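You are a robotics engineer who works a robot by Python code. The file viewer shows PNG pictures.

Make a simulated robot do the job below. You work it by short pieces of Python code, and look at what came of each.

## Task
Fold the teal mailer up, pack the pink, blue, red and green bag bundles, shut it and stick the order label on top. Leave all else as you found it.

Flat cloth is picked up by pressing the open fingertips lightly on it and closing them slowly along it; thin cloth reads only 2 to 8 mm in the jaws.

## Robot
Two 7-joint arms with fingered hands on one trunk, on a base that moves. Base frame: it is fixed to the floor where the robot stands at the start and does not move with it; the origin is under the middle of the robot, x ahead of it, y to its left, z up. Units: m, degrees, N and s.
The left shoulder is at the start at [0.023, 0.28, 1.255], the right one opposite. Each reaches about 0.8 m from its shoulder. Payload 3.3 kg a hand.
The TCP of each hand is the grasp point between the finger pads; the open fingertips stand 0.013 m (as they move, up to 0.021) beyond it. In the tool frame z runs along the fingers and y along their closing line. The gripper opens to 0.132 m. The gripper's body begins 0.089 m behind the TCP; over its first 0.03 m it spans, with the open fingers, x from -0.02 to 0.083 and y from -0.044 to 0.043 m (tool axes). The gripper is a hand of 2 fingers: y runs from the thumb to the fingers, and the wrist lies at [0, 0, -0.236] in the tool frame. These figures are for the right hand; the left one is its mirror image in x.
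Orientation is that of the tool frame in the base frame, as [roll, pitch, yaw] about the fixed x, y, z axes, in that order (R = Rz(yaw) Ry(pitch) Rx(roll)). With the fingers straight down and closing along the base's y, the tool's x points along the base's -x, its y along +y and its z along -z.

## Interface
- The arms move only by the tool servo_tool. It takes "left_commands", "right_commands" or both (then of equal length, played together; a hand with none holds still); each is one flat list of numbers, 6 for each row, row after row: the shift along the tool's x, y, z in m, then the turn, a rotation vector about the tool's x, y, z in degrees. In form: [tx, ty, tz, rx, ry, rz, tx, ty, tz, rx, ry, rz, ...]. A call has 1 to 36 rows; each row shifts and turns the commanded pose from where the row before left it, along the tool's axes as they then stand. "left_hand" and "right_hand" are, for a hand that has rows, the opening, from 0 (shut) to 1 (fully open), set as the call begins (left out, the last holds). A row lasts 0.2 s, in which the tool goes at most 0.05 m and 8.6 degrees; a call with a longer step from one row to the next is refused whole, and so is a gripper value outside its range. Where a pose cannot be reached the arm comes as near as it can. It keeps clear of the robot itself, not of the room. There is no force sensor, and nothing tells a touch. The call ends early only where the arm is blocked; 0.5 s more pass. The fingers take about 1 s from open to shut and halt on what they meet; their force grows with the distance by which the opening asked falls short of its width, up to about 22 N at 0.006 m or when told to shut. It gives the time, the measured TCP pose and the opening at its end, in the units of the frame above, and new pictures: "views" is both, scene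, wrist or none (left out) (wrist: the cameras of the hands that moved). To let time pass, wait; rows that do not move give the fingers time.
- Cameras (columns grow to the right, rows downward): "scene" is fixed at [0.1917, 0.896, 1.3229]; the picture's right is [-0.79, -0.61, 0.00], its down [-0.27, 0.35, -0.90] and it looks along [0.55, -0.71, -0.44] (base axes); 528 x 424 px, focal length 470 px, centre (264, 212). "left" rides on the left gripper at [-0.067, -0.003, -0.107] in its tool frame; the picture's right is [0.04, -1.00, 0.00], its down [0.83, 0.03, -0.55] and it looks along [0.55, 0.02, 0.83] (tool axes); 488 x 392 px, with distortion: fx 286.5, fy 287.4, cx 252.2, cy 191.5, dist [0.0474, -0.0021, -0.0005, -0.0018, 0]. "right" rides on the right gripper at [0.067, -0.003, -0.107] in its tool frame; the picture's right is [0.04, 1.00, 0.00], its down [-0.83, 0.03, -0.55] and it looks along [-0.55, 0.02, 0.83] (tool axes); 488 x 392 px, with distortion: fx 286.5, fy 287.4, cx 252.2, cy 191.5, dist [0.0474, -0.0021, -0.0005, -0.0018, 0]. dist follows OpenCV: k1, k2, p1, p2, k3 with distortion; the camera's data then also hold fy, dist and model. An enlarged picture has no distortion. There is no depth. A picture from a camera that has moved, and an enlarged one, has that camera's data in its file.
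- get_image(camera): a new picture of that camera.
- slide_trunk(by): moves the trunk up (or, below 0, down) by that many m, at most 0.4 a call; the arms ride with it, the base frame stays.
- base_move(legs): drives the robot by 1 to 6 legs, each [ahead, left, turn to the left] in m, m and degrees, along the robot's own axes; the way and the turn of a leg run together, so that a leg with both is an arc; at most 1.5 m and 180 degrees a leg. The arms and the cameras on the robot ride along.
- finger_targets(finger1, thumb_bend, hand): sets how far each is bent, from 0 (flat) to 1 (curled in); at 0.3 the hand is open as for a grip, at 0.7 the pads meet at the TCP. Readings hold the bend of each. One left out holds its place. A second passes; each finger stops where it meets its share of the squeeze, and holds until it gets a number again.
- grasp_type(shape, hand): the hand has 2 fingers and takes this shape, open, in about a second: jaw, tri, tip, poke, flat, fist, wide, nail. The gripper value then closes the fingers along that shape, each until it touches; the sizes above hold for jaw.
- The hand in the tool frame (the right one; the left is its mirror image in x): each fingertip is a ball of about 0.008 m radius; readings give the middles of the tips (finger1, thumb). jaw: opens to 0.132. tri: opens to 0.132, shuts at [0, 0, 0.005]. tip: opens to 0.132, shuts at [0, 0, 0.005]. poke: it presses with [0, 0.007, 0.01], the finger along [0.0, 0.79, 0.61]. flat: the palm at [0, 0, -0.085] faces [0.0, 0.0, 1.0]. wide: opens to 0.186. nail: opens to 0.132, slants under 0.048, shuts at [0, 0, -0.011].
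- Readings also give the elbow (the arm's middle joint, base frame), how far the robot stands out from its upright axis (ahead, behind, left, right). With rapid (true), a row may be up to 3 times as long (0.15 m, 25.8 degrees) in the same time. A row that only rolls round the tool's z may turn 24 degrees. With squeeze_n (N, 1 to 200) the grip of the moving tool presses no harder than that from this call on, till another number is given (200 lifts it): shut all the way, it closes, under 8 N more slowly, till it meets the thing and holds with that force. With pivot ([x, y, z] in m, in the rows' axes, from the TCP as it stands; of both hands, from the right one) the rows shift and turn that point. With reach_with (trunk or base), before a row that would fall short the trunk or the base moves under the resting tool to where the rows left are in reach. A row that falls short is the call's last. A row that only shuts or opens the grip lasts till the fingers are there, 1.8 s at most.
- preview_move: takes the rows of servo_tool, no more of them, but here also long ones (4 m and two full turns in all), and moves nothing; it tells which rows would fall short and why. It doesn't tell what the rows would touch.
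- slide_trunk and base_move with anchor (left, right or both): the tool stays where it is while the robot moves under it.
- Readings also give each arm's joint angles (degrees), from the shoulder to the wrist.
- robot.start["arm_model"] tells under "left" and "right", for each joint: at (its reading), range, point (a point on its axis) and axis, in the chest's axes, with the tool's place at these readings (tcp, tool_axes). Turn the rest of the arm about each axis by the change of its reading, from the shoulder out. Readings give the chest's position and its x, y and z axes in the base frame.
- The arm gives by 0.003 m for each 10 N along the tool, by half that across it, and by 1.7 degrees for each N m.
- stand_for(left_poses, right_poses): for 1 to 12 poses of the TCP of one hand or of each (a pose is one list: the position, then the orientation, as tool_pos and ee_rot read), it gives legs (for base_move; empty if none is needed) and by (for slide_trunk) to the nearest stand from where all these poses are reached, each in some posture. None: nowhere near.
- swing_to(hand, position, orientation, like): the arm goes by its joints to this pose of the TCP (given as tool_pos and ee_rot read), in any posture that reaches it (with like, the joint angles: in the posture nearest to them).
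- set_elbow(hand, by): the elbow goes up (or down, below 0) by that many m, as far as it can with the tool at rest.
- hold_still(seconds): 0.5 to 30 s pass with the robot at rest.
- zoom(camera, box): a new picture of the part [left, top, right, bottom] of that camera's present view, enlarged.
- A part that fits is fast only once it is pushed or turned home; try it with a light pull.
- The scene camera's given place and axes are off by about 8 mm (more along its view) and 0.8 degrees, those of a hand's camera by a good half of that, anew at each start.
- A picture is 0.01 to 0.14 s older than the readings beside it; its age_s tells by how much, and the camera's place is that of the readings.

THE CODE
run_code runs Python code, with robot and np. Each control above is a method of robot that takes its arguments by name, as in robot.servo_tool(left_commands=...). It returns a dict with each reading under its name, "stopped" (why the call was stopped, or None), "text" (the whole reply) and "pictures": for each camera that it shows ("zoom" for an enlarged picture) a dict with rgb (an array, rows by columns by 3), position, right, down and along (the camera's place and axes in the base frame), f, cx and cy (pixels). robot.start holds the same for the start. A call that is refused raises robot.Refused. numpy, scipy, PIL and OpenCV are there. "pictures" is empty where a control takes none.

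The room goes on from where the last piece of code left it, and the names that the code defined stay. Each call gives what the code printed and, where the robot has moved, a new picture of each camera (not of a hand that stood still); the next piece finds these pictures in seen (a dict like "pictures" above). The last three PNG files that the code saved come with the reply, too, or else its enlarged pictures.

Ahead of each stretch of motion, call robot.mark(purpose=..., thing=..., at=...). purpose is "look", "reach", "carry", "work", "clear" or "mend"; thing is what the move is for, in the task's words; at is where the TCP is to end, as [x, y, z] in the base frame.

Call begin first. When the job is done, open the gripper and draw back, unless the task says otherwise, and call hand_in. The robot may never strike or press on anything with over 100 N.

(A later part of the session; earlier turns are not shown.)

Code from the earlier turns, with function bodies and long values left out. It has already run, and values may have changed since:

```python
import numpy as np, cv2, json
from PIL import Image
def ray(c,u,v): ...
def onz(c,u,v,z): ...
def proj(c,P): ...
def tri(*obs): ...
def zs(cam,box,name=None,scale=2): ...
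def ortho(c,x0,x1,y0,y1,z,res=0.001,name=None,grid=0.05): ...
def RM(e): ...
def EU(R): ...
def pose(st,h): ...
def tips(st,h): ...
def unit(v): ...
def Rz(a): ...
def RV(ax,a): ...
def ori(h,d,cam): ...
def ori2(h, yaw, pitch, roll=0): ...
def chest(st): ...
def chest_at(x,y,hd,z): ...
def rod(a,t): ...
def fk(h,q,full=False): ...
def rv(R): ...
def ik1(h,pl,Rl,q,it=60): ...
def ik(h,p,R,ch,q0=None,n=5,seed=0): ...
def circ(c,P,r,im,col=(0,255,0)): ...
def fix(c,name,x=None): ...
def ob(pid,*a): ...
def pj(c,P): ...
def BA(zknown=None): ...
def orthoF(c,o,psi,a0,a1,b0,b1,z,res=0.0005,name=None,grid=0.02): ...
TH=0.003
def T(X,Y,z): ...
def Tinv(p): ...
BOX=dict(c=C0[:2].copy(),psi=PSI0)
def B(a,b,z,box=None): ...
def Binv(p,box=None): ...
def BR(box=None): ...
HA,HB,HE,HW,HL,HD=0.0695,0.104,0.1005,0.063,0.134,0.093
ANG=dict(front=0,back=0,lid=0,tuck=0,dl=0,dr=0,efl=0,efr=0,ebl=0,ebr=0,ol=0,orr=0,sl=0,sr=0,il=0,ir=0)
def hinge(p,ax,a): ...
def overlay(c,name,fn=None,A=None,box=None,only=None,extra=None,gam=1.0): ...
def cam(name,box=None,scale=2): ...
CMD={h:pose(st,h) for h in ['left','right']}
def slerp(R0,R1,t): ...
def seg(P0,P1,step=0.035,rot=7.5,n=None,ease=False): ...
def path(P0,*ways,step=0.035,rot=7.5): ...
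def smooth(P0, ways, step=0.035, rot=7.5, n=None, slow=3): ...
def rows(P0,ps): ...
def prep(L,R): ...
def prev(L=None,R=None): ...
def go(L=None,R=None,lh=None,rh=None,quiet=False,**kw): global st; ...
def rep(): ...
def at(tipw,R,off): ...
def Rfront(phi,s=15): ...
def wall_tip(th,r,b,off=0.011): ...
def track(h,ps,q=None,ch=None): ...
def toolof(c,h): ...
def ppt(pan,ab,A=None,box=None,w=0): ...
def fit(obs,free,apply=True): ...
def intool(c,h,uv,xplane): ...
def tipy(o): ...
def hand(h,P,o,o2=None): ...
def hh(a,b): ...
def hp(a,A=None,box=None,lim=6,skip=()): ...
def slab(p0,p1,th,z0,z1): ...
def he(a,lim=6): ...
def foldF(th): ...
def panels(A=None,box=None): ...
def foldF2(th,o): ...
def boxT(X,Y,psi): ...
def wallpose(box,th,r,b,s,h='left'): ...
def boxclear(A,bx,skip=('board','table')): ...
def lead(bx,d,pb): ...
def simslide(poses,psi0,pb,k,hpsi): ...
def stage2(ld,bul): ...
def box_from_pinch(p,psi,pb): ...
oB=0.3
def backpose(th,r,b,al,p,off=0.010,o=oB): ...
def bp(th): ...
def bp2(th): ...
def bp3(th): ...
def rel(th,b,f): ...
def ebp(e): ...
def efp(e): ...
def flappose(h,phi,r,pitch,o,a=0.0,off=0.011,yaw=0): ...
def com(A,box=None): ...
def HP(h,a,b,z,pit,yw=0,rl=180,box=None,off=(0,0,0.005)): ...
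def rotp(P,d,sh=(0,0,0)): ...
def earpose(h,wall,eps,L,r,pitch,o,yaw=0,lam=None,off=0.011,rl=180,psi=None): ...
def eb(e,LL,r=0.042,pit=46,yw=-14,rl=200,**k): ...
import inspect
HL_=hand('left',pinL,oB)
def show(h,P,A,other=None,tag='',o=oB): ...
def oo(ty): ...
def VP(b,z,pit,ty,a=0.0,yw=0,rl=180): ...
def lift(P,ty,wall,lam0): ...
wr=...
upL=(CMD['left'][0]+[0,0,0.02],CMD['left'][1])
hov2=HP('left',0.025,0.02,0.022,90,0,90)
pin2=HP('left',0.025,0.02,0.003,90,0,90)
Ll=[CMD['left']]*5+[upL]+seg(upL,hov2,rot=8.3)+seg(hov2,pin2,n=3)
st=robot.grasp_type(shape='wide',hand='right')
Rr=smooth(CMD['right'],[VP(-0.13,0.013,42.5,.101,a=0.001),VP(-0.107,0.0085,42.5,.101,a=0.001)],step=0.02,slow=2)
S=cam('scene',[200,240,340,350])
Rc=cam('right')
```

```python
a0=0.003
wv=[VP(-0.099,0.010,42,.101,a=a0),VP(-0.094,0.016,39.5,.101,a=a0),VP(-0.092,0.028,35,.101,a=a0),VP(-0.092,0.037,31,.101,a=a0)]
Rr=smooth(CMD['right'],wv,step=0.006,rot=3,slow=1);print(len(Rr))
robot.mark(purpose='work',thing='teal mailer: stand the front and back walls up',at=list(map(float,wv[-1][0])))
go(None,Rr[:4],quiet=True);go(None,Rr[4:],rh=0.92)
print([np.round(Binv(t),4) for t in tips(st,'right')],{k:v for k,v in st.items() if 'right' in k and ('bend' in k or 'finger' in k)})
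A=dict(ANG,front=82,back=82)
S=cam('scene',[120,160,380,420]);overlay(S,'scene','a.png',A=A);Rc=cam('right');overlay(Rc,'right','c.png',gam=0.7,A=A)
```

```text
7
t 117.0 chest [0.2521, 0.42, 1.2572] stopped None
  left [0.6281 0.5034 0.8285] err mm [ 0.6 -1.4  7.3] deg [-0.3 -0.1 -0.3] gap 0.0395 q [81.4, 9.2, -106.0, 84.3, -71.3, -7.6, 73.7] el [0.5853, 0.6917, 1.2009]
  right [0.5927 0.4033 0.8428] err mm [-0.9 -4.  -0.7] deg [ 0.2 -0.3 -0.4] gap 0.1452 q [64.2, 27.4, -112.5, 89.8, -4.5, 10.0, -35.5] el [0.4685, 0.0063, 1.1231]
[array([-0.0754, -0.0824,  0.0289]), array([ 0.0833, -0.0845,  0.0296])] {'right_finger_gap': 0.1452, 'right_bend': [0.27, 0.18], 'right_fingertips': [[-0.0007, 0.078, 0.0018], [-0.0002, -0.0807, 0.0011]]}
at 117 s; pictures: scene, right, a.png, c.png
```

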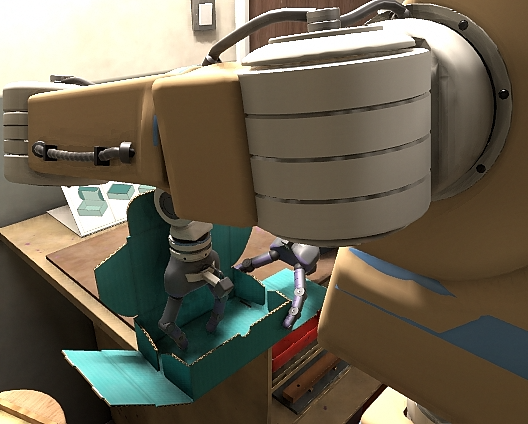

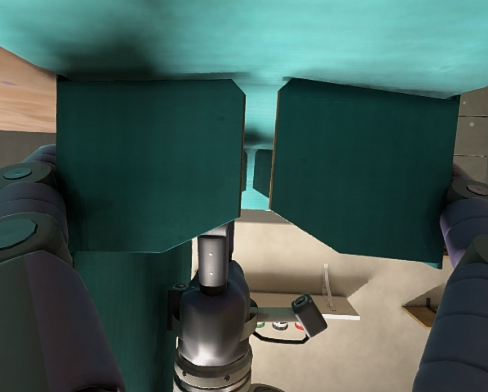

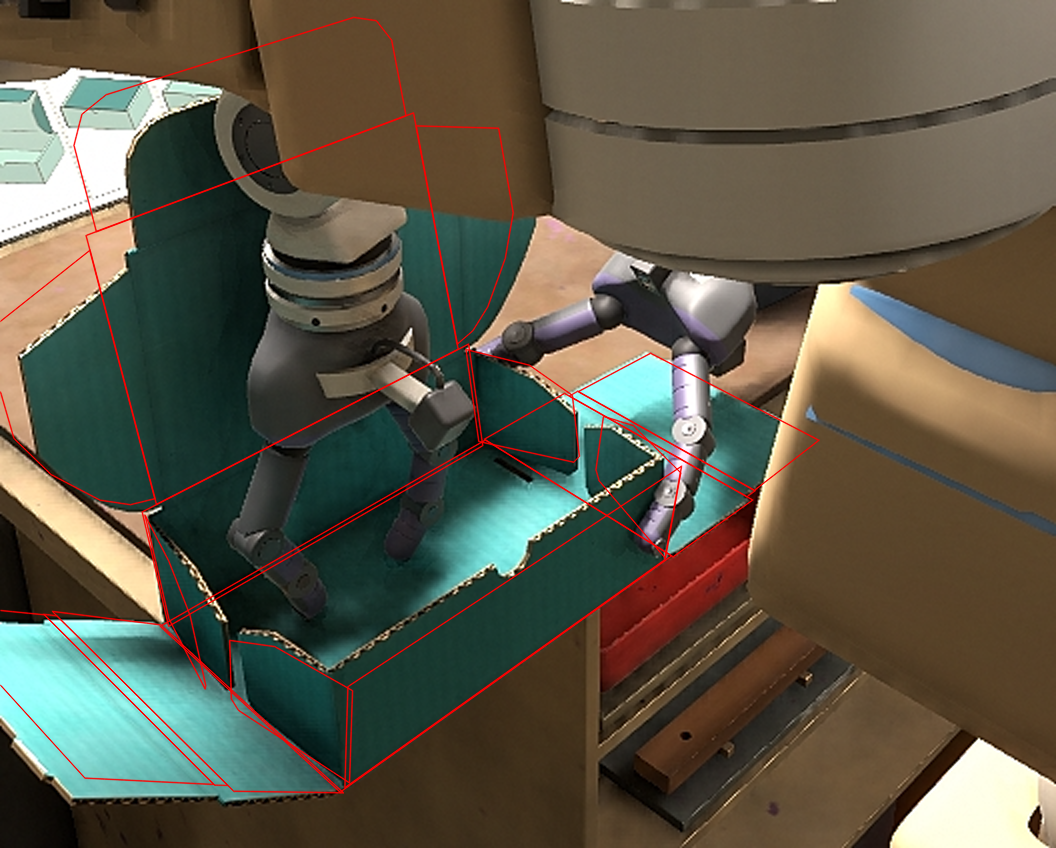

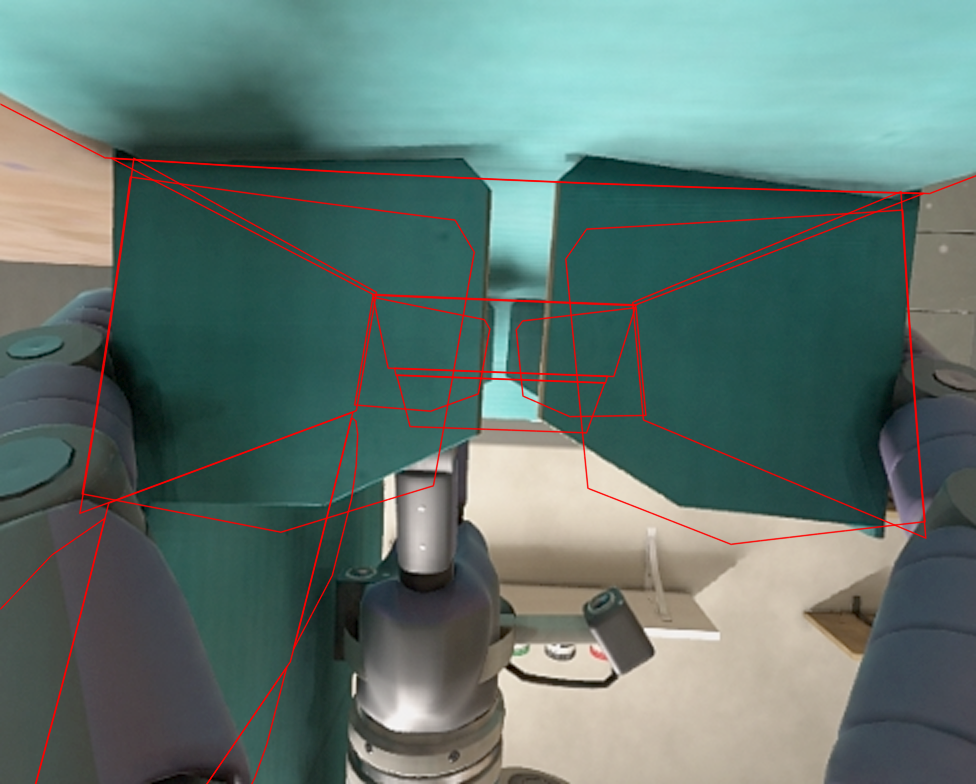

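```python
ANG.update(front=92,back=89,lid=0,ol=32)
SB=cam('scene',[50,290,240,420]);overlay(SB,'scene','a.png',gam=0.7);Image.fromarray((255*(SB['rgb']/255.)**0.7).astype(np.uint8)).save('b.png');RB=cam('right');overlay(RB,'right','c.png',gam=0.7)
```

```text
at 117 s; pictures: a.png, b.png, c.png
```

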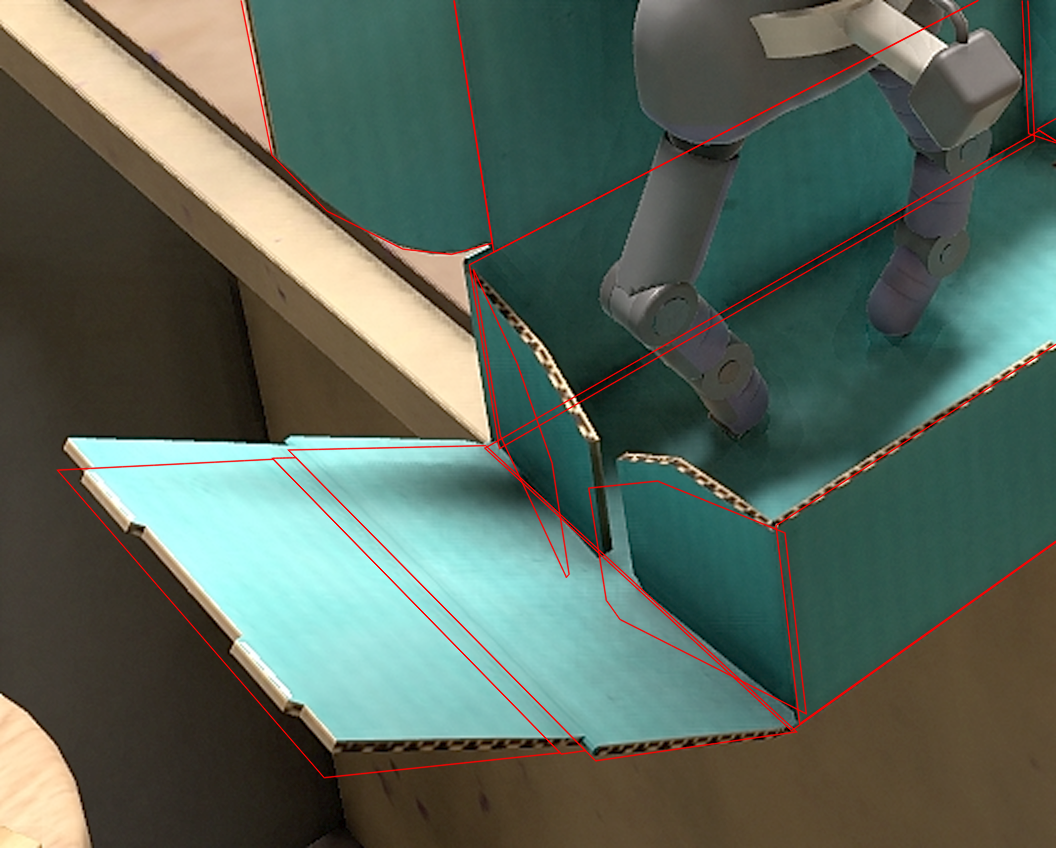

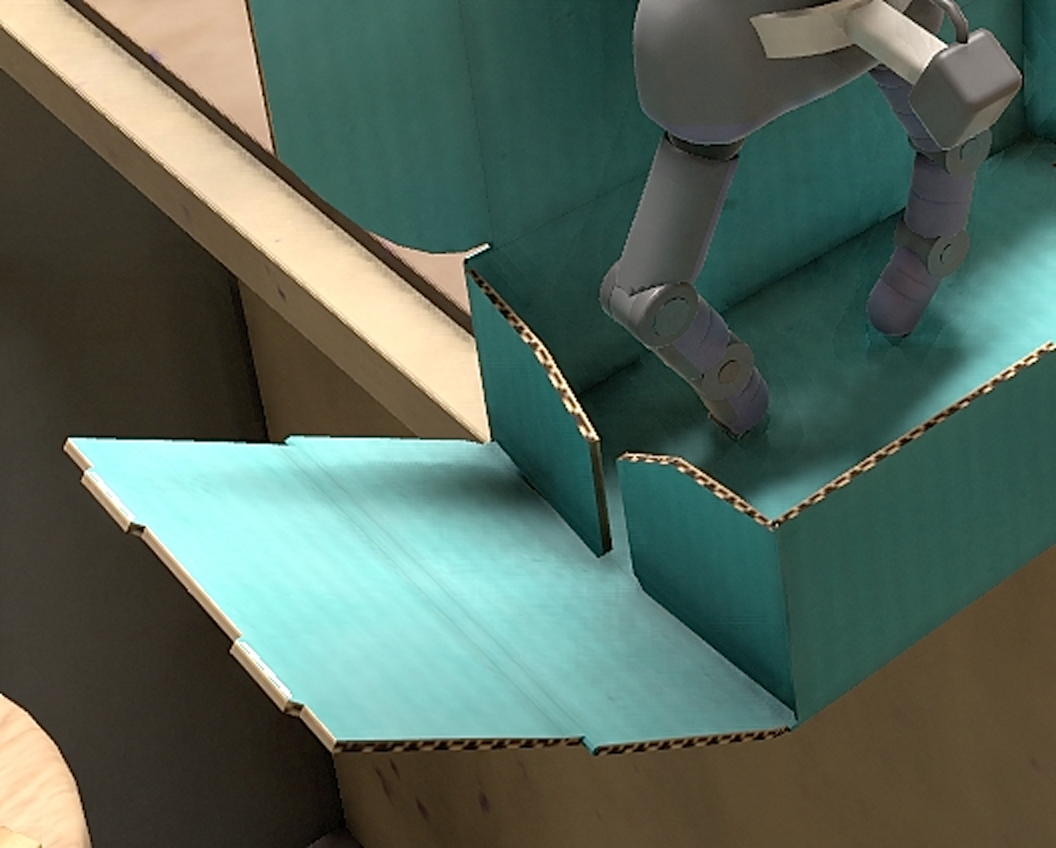

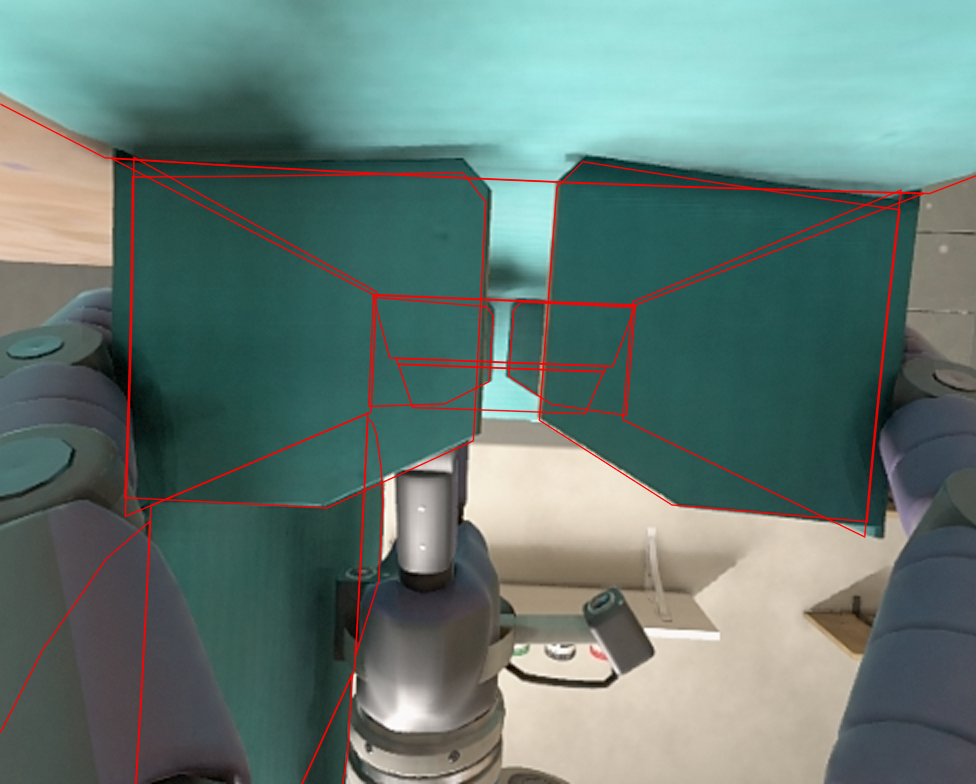

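```python
r=robot.get_image(camera='right');print(r['text'])
ANG.update(efl=87,ebl=87,ol=35)
fit([('scene',SB,(775,526),'front',(-.1325,.1005,-.0015)),('scene',SB,(623,457),'efl',(-.114,.166,-.0015)),('scene',SB,(596,441),'ebl',(.114,.166,-.0015)),('scene',SB,(468,260),'back',(.133,.1005,-.0015)),
('scene',SB,(70,441),'il',(.0635,.235,0)),('scene',SB,(337,742),'il',(-.0635,.235,0)),('scene',SB,(597,749),'ol',(-.0705,.1675,0)),('scene',SB,(290,437),'ol',(.0705,.1675,0)),('scene',SB,(793,728),'base',(-.0705,.104,-.0015)),
('right',RB,(541,420),'efr',(-.114,-.166,-.0015)),('right',RB,(481,433),'ebr',(.114,-.166,-.0015)),('right',RB,(680,504),'efr',(-.1275,-.141,-.003)),('right',RB,(325,505),'ebr',(.1275,-.141,-.003)),
('right',RB,(559,182),'efr',(-.077,-.166,-.003)),('right',RB,(486,190),'ebr',(.077,-.166,-.003)),('right',RB,(884,537),'front',(-.1325,-.1005,-.003)),('right',RB,(920,193),'front',(-.0715,-.1005,-.003)),('right',RB,(114,152),'back',(.0715,-.1005,-.003))],['x','y','psi','front','back','efl','ebl','efr','ebr','ol','dz'],apply=False)
Z=cam('scene',[265,285,315,335]);Image.fromarray((255*(Z['rgb']/255.)**0.6).astype(np.uint8)).save('a.png')
Z2=cam('right',[370,110,488,300]);Image.fromarray((255*(Z2['rgb']/255.)**0.6).astype(np.uint8)).save('b.png')
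Z3=cam('right',[0,110,118,300]);Image.fromarray((255*(Z3['rgb']/255.)**0.6).astype(np.uint8)).save('c.png')
```

```text
taken
delta {'x': np.float64(0.7), 'y': np.float64(-1.1), 'psi': np.float64(-0.5), 'front': np.float64(-0.3), 'back': np.float64(0.3), 'efl': np.float64(1.4), 'ebl': np.float64(-1.3), 'efr': np.float64(2.3), 'ebr': np.float64(2.7), 'ol': np.float64(-0.3), 'dz': np.float64(-0.9)} res mm [ 0.8  0.4  0.3  0.6  0.2  0.4  0.4 -0.  -0.1 -0.2 -1.2  0.7  0.  -1.   1.4 -0.6 -0.4  1.9 -0.1 -0.5 -0.4 -0.1 -0.   0.1 -0.2 -0.   0.1 -0.1  0.2
  0.3  0.3 -0.6 -0.2  0.9 -1.   1.6]
{'c': array([0.601 , 0.4868]), 'psi': np.float64(-7.370945591147133)} [ 0.0168 -0.0726  0.    ] {'front': 91.7, 'back': 89.3, 'efl': 88.4, 'efr': 79.3, 'ebl': 85.7, 'ebr': 77.7, 'ol': 34.7, 'dz': -0.9}
at 117 s; pictures: a.png, b.png, c.png
```

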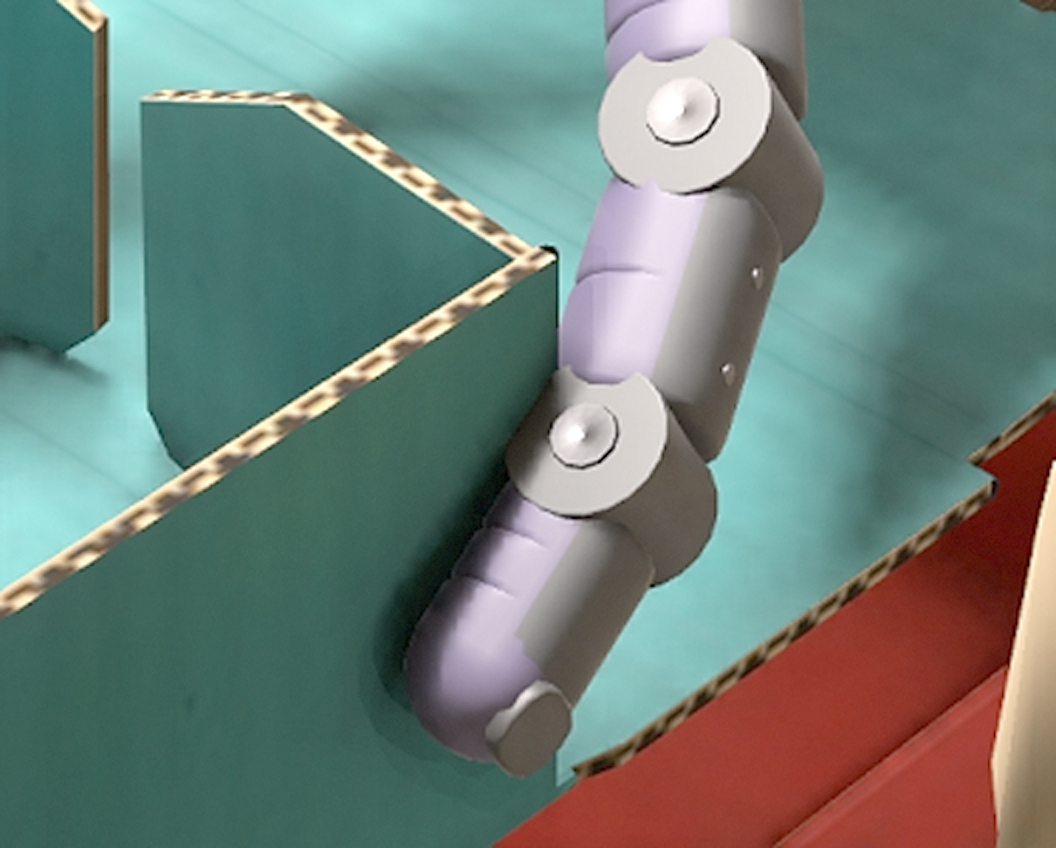

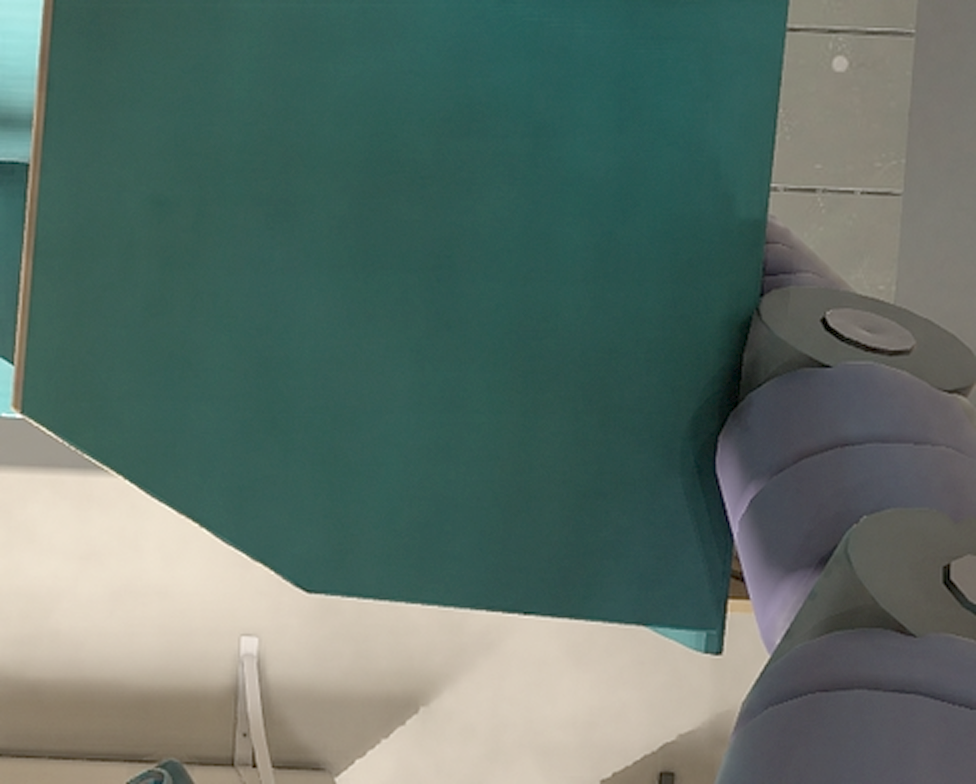

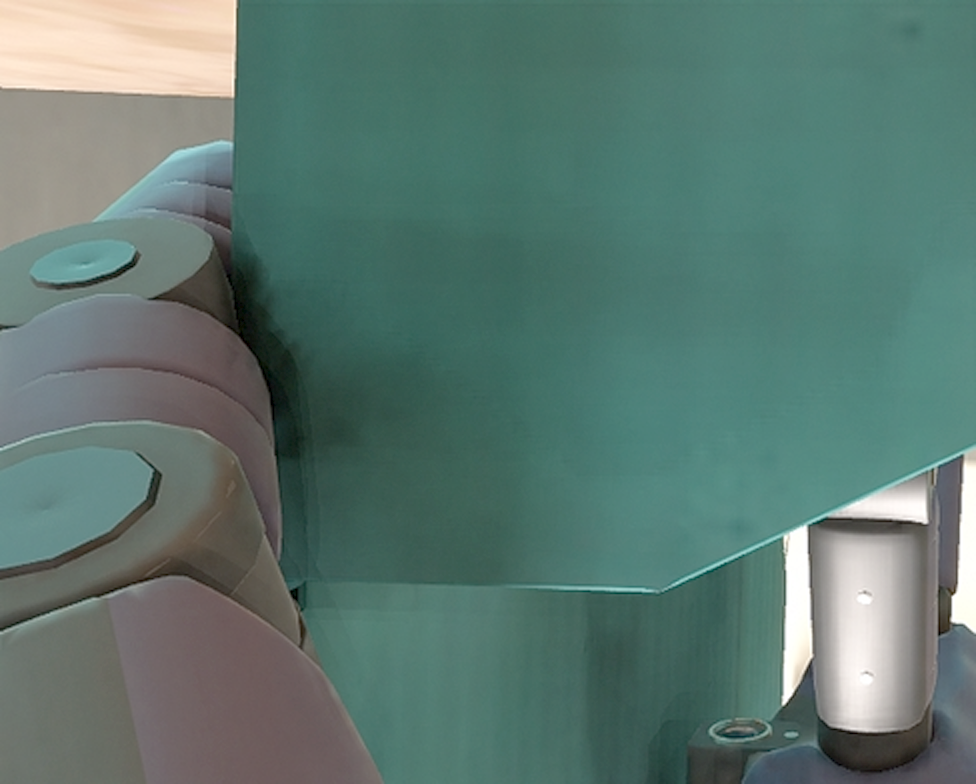

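```python
from scipy.optimize import minimize
BOX.update(c=np.array([0.6008,0.4873]),psi=-7.1);ANG.update(front=91.7,back=89.3,efl=88,ebl=86,efr=79,ebr=78,ol=35,lid=0)
def RP(h,bL,zL,p,ty,a=0.0,yw=0):
    # roll pose: lower/outer fingertip at (|b|=bL, zL), pitch p, camera toward the robot
    s=1 if h=='left' else -1
    R=ori2(h,BOX['psi']-s*90+yw,p,90*s)
    up=BR()@np.array([0,-s*np.sin(np.radians(p)),np.cos(np.radians(p))]);sg=1 if R[:,1]@up>0 else -1
    return at(B(a,s*bL,zL),R,[0,-sg*ty,0.005])
def chain(th):
    t=np.radians(np.cumsum(th));P=[np.array([HB,-TH/2])]
    for l,a in zip([.0635,.007,.061],t): P.append(P[-1]+l*np.array([np.cos(a),np.sin(a)]))
    return np.array(P)
def circ(h,P,ty):
    S,lab=hand(h,P,oo(ty));k=[i for i,l in enumerate(lab) if l[:2] in('f1','th')];Q=np.array([Binv(x) for x in S[k,:3]])
    return np.c_[np.abs(Q[:,1]),Q[:,2],S[k,3]+0.0005],[lab[i] for i in k]
def dist(C,P):
    out=[]
    for i in range(3):
        e=P[i+1]-P[i];t=np.clip((C[:,:2]-P[i])@e/(e@e),0,1);out.append(np.linalg.norm(C[:,:2]-P[i]-t[:,None]*e,axis=1)-C[:,2]-TH/2)
    return np.min(out,0)
def sim(h,path,th0,ks=1.0,pr=4):
    th=np.array(th0,float);rest=th.copy();K=np.array([1,ks,ks]);log=[]
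    for i,(P,ty) in enumerate(path):
        C,lab=circ(h,P,ty)
        r=minimize(lambda x:(K*(x-rest)**2).sum()/1e3,th,method='SLSQP',bounds=[(max(th[0]-8,0),min(th[0]+8,90))]+[(t-10,t+10) for t in th[1:]],constraints=dict(type='ineq',fun=lambda x:dist(C,chain(x))*1e3))
        th=r.x;rest=np.maximum(rest,0.5*th);d=dist(C,chain(th));log.append((C,chain(th)))
        if i%pr==0 or i==len(path)-1: print(i,np.round(th),'psi',round(th.sum()-90),[lab[j] for j in np.where(d<3e-4)[0]],'pen',round(min(d.min(),0)*1e3,1),'tip',np.round(chain(th)[-1],3))
    return log
def draw(log,fn,n=12):
    im=np.full((900,1200,3),255,np.uint8)
    for j,i in enumerate(np.linspace(0,len(log)-1,n).astype(int)):
        o=np.array([(j%4)*300,(j//4)*300]);X=lambda p:tuple(np.round(o+[(p[0]-0.03)*1200,270-p[1]*1200]).astype(int).tolist())
        C,P=log[i]
        for c in C: cv2.circle(im,X(c),int(c[2]*1200),(120,60,200),1)
        for a,b in zip(P[:-1],P[1:]): cv2.line(im,X(a),X(b),(0,160,150),3)
        cv2.line(im,X((0.03,-.0015)),X((HB,-.0015)),(0,160,150),3);cv2.line(im,X((HE,.002)),X((HE,.059)),(0,90,90),3);cv2.putText(im,str(i),tuple((o+[5,20]).tolist()),0,0.5,(0,0,0))
    Image.fromarray(im).save(fn)
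TY=0.031
def fromU(rad,phi,p,ty=TY):
    U=np.array([HB+rad*np.cos(np.radians(phi)),rad*np.sin(np.radians(phi))]);L=U+2*ty*np.array([np.sin(np.radians(p)),-np.cos(np.radians(p))]);return (L[0],L[1],p)
WL=[fromU(.128,20,14),fromU(.118,30,14),fromU(.114,50,14),fromU(.109,70,14),fromU(.106,85,14),(.1135,.044,16),(.1135,.044,35),(.1135,.044,60),(.1135,.040,80),(.1135,.034,92)]
print(np.round(WL,3))
den=[]
for a,b in zip(WL[:-1],WL[1:]):
    for t in np.linspace(0,1,9)[1:]: den.append(np.array(a)*(1-t)+np.array(b)*t)
path=[(RP('left',*w,TY),TY) for w in den]
for ty in np.linspace(TY,0.0132,10)[1:]: path.append((RP('left',.1135,.032,92,ty),ty))
log=sim('left',path,[35,0,0]);draw(log,'a.png')
```

```text
[[ 0.239 -0.016 14.   ]
 [ 0.221 -0.001 14.   ]
 [ 0.192  0.027 14.   ]
 [ 0.156  0.042 14.   ]
 [ 0.128  0.045 14.   ]
 [ 0.114  0.044 16.   ]
 [ 0.114  0.044 35.   ]
 [ 0.114  0.044 60.   ]
 [ 0.114  0.04  80.   ]
 [ 0.114  0.034 92.   ]]
0 [35.  0.  0.] psi -55 [] pen 0.0 tip [0.212 0.074]
4 [35.  0.  0.] psi -55 [] pen 0.0 tip [0.212 0.074]
8 [37.  1.  1.] psi -51 ['f1 l2', 'f1 l2', 'f1 l2', 'f1 tip'] pen -0.0 tip [0.208 0.079]
12 [43.  6.  5.] psi -36 ['f1 tip'] pen -0.0 tip [0.19  0.097]
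16 [49. 11. 10.] psi -20 ['f1 tip'] pen 0.0 tip [0.17 0.11]
20 [55. 17. 15.] psi -3 ['f1 tip'] pen 0.0 tip [0.146 0.118]
24 [59. 23. 20.] psi 13 ['f1 tip'] pen -0.0 tip [0.124 0.12 ]
28 [63. 28. 24.] psi 25 ['f1 tip', 'th tip'] pen -0.0 tip [0.107 0.117]
32 [76. 22. 19.] psi 26 ['f1 tip', 'th tip'] pen -0.0 tip [0.092 0.122]
36 [84. 18. 15.] psi 27 ['f1 tip', 'th tip'] pen -0.0 tip [0.082 0.123]
40 [90. 14. 12.] psi 26 ['f1 tip', 'th tip'] pen -2.4 tip [0.075 0.123]
44 [90. 14. 12.] psi 26 ['f1 l2', 'f1 l2', 'f1 tip', 'th tip'] pen -8.2 tip [0.075 0.123]
48 [90. 14. 12.] psi 26 ['f1 l1', 'f1 l2', 'f1 l2', 'f1 l2', 'f1 l2', 'th tip'] pen -10.5 tip [0.075 0.123]
52 [90. 14. 12.] psi 26 ['f1 l1', 'f1 l1', 'f1 l1', 'f1 l1', 'f1 l1', 'th tip'] pen -12.0 tip [0.075 0.123]
56 [90. 14. 12.] psi 26 ['f1 l0', 'f1 l0', 'f1 l1', 'th tip'] pen -2.4 tip [0.075 0.123]
60 [90. 14. 12.] psi 26 ['f1 l0', 'th tip'] pen -1.0 tip [0.075 0.123]
64 [90. 14. 12.] psi 26 ['th tip'] pen -0.5 tip [0.075 0.123]
68 [90. 14. 12.] psi 26 ['th tip'] pen -0.5 tip [0.075 0.123]
72 [90. 14. 12.] psi 26 ['th tip'] pen -0.5 tip [0.075 0.123]
76 [90. 14. 12.] psi 26 ['th tip'] pen -0.5 tip [0.075 0.123]
80 [90. 14. 12.] psi 26 ['f1 l0', 'f1 l0', 'th tip'] pen -4.6 tip [0.075 0.123]
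at 117 s; pictures: a.png
```

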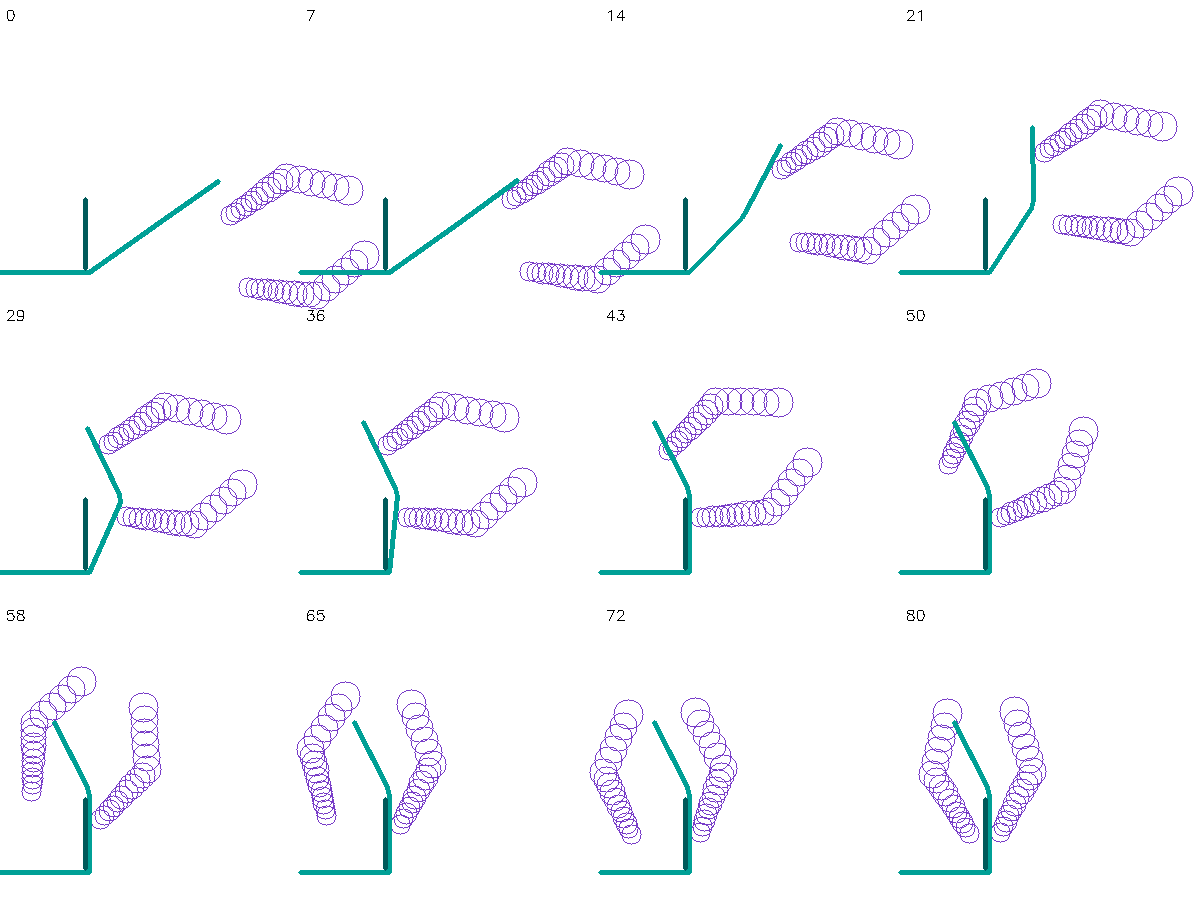

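```python
def mkpath(h,WL,ty=TY,close=True):
    den=[]
    for a,b in zip(WL[:-1],WL[1:]):
        for t in np.linspace(0,1,9)[1:]: den.append(np.array(a)*(1-t)+np.array(b)*t)
    path=[(RP(h,*w,ty),ty) for w in den]
    if close:
        for t in np.linspace(ty,0.0135,10)[1:]: path.append((RP(h,*WL[-1],t),t))
    return path
b1=.1143
WL=[fromU(.128,20,18),fromU(.118,30,18),fromU(.113,50,18),fromU(.107,70,18),fromU(.103,85,18),(b1,.042,22),(b1,.044,40),(b1,.044,60),(b1,.040,80),(b1,.032,92)]
path=mkpath('left',WL)
log=sim('left',path,[35,0,0],pr=6);draw(log,'a.png')
for ks in (0.4,2.5): print('ks',ks);sim('left',path,[35,0,0],ks,pr=12)
q=np.array(st['left_joint angles'])
for w in WL:
    P=RP('left',*w,TY);print(np.round(w,3),np.round(P[0],3),ik('left',P[0],P[1],chest(st),q),he(hand('left',P,oo(TY)),15),hp(hand('left',P,oo(TY)),lim=10,skip=('ol','sl','il')))
```

```text
0 [35.  0.  0.] psi -55 [] pen 0.0 tip [0.212 0.074]
6 [35.  0.  0.] psi -55 ['f1 l2'] pen 0.0 tip [0.212 0.074]
12 [43.  6.  5.] psi -36 ['f1 tip'] pen 0.0 tip [0.19  0.097]
18 [52. 14. 12.] psi -11 ['f1 tip'] pen 0.0 tip [0.158 0.115]
24 [60. 23. 20.] psi 13 ['f1 tip'] pen 0.0 tip [0.122 0.12 ]
30 [65. 31. 27.] psi 33 ['f1 tip', 'th tip'] pen 0.0 tip [0.097 0.114]
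36 [81. 25. 21.] psi 38 ['f1 tip', 'th tip'] pen -0.0 tip [0.075 0.116]
42 [90. 26. 22.] psi 48 ['f1 tip', 'th tip'] pen -0.0 tip [0.056 0.109]
48 [90. 37. 31.] psi 68 ['f1 tip', 'th tip'] pen -0.0 tip [0.044 0.091]
54 [90. 48. 41.] psi 89 ['f1 tip', 'th tip'] pen -0.0 tip [0.038 0.068]
60 [90. 58. 53.] psi 111 ['f1 tip', 'th tip'] pen -0.0 tip [0.041 0.044]
66 [90. 66. 61.] psi 127 ['f1 tip', 'th tip'] pen -0.0 tip [0.049 0.028]
72 [89. 72. 68.] psi 140 ['f1 tip', 'th tip'] pen -0.0 tip [0.059 0.017]
78 [89. 86. 81.] psi 166 ['f1 tip', 'th tip'] pen -0.0 tip [0.083 0.003]
80 [89. 91. 89.] psi 180 ['f1 tip', 'th tip'] pen -0.0 tip [0.097 0.001]
ks 0.4
0 [35.  0.  0.] psi -55 [] pen 0.0 tip [0.212 0.074]
12 [40. 10.  8.] psi -31 ['f1 tip'] pen 0.0 tip [0.189 0.097]
24 [47. 35. 31.] psi 24 ['f1 tip', 'th tip'] pen 0.0 tip [0.123 0.108]
36 [81. 25. 22.] psi 38 ['f1 tip', 'th tip'] pen -0.0 tip [0.075 0.116]
48 [90. 37. 32.] psi 68 ['f1 tip', 'th tip'] pen -0.0 tip [0.044 0.091]
60 [90. 59. 52.] psi 110 ['f1 tip', 'th tip'] pen -0.0 tip [0.041 0.044]
72 [89. 73. 68.] psi 140 ['f1 tip', 'th tip'] pen -0.0 tip [0.059 0.017]
80 [89. 91. 89.] psi 180 ['f1 tip', 'th tip'] pen -0.0 tip [0.097 0.001]
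ks 2.5
0 [35.  0.  0.] psi -55 [] pen 0.0 tip [0.212 0.074]
12 [46.  3.  3.] psi -39 ['f1 tip'] pen 0.0 tip [0.191 0.097]
24 [70. 11.  9.] psi 0 ['f1 tip'] pen 0.0 tip [0.127 0.126]
36 [89. 14. 12.] psi 25 ['f1 tip'] pen 0.0 tip [0.077 0.124]
48 [90. 37. 31.] psi 68 ['f1 tip'] pen 0.0 tip [0.043 0.091]
60 [90. 58. 53.] psi 111 ['f1 tip', 'th tip'] pen -0.0 tip [0.041 0.044]
72 [89. 72. 69.] psi 140 ['f1 tip', 'th tip'] pen -0.0 tip [0.059 0.017]
80 [89. 91. 89.] psi 180 ['f1 tip', 'th tip'] pen -0.0 tip [0.097 0.001]
[ 0.243 -0.015 18.   ] [0.63  0.724 0.829] (5, array([  47,   41, -105,   23,    0,   95,   38]), array([0.48, 0.85, 1.09])) [] []
[ 0.225  0.    18.   ] [0.628 0.706 0.844] (27, array([  51,   46, -108,   37,    1,   88,   40]), array([0.48, 0.87, 1.11])) [] []
[ 0.196  0.028 18.   ] [0.624 0.677 0.872] (39, array([  57,   51, -100,   52,  -36,   76,   14]), array([0.48, 0.89, 1.14])) [] []
[ 0.16   0.042 18.   ] [0.62  0.641 0.886] (44, array([ 54,  54, -89,  64, -40,  65,  15]), array([0.47, 0.9 , 1.14])) [] []
[ 0.132  0.044 18.   ] [0.617 0.614 0.888] (47, array([ 51,  54, -85,  71, -37,  59,  20]), array([0.47, 0.9 , 1.14])) [] []
[ 0.114  0.042 22.   ] [0.614 0.594 0.886] (47, array([ 51,  55, -82,  78, -37,  50,  23]), array([0.46, 0.9 , 1.14])) [] [('efl', 'th tip', 2), ('ebl', 'th tip', 1)]
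[ 0.114  0.044 40.   ] [0.613 0.585 0.884] (40, array([ 59,  57, -83,  94, -44,  25,  33]), array([0.47, 0.91, 1.17])) [] [('efl', 'th tip', 3), ('ebl', 'th tip', 1)]
[ 0.114  0.044 60.   ] [0.612 0.577 0.877] (31, array([ 74,  51, -94, 105, -53,   5,  49]), array([0.51, 0.88, 1.2 ])) [] [('efl', 'th tip', 3), ('ebl', 'th tip', 1)]
[ 0.114  0.04  80.   ] [0.611 0.571 0.864] (24, array([  88,   33, -110,  106,  -60,   -5,   70]), array([0.57, 0.8 , 1.24])) [] [('efl', 'th tip', 2), ('ebl', 'th tip', 1)]
[ 0.114  0.032 92.   ] [0.611 0.57  0.849] (20, array([  91,   18, -118,  101,  -64,   -5,   80]), array([0.59, 0.73, 1.25])) [] [('efl', 'th tip', 2), ('ebl', 'th tip', 1)]
at 117 s; pictures: a.png
```

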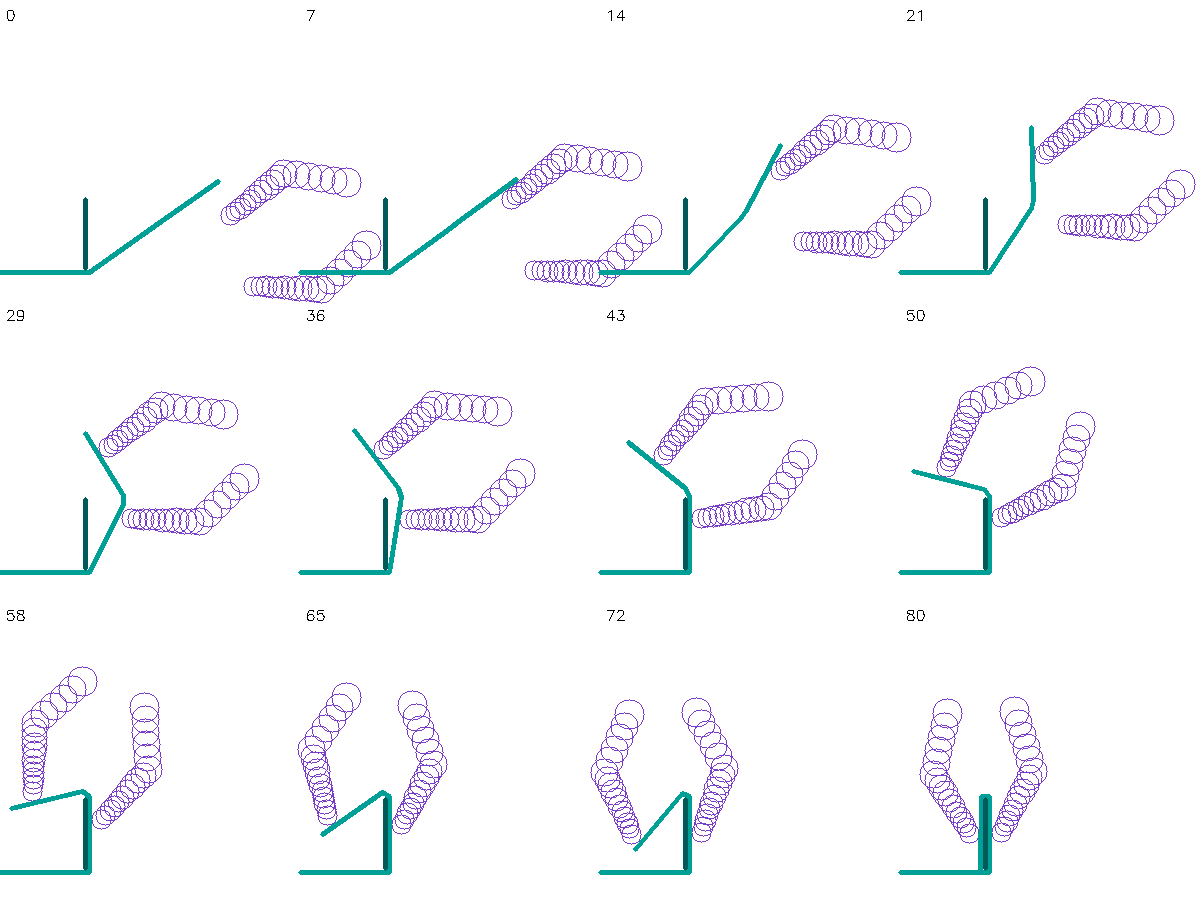

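```python
oR=oo(TY)
wl=[HP('left',0.02,0.03,0.05,88,0,90),HP('left',0.008,0.075,0.105,78,4,90),HP('left',0.0,0.16,0.122,58,10,90),HP('left',0.0,0.238,0.095,38,16,90),HP('left',0.0,0.250,0.04,27,18,90),RP('left',*fromU(.130,19,23),TY,yw=18)]
La=smooth(CMD['left'],wl,step=0.035,rot=7.5,slow=1)
for i,P in enumerate(La): a=hand('left',P,oR);print(i,np.round(Binv(P[0]),3),hp(a,lim=12),he(a,15))
wl2=[RP('left',*fromU(.118,30,21),TY,yw=16),RP('left',*fromU(.113,50,19),TY,yw=10),RP('left',*fromU(.107,70,18),TY,yw=4)]
Lb=smooth(La[-1],wl2,step=0.016,rot=6,slow=2)
Rrel=(CMD['right'][0]+BR()@[-0.001,-0.003,-0.002],CMD['right'][1])
prev(La+Lb,[Rrel])
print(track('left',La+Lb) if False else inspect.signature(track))
```

```text
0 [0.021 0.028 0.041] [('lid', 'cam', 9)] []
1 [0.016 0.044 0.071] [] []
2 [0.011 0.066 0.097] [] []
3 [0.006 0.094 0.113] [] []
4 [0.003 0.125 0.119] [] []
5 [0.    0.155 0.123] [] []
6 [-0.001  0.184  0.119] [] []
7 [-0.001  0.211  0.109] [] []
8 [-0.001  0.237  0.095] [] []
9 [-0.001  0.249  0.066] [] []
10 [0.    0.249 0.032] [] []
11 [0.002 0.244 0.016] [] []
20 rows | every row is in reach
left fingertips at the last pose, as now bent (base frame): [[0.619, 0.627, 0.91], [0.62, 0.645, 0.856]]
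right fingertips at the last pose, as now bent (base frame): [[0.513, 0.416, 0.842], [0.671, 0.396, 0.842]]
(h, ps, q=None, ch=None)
at 117 s; pictures: scene
```

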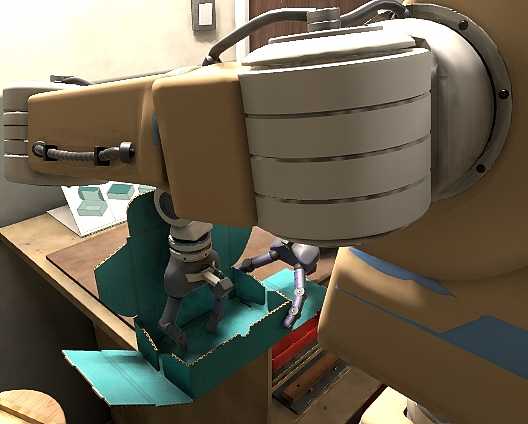

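```python
robot.mark(purpose='work',thing='teal mailer: raise the left side flap',at=list(map(float,Lb[-1][0])))
go(La+Lb,[Rrel],lh=oR)
print([np.round(Binv(t),4) for t in tips(st,'right')],[np.round(Binv(t),4) for t in tips(st,'left')],st['right_bend'])
A=dict(ANG,ol=60,sl=23,il=20)
S=cam('scene');overlay(S,'scene','a.png',A=A,gam=0.7);Lc=cam('left');overlay(Lc,'left','b.png',A=A,gam=0.7);Rc=cam('right');overlay(Rc,'right','c.png',gam=0.7,A=A)
```

```text
t 122.0 chest [0.2539, 0.4225, 1.2557] stopped None
  left [0.6202 0.6417 0.8855] err mm [-0.1  0.7 -0.3] deg [ 0.2 -0.1 -0.2] gap 0.0449 q [56.6, 60.4, -101.3, 76.3, -11.8, 59.6, 35.9] el [0.4564, 0.9231, 1.1583]
  right [0.5901 0.4053 0.8423] err mm [-2.1  0.8  0.8] deg [0.3 0.1 0.3] gap 0.1503 q [63.9, 27.4, -112.6, 89.2, -4.5, 11.1, -35.8] el [0.4674, 0.0086, 1.1265]
[array([-0.0841, -0.0839,  0.0295]), array([ 0.0837, -0.0825,  0.0295])] [array([0.0005, 0.1419, 0.1   ]), array([-0.    ,  0.1605,  0.0416])] [0.22, 0.18]
at 122 s; pictures: scene, right, left, a.png, b.png, c.png
```

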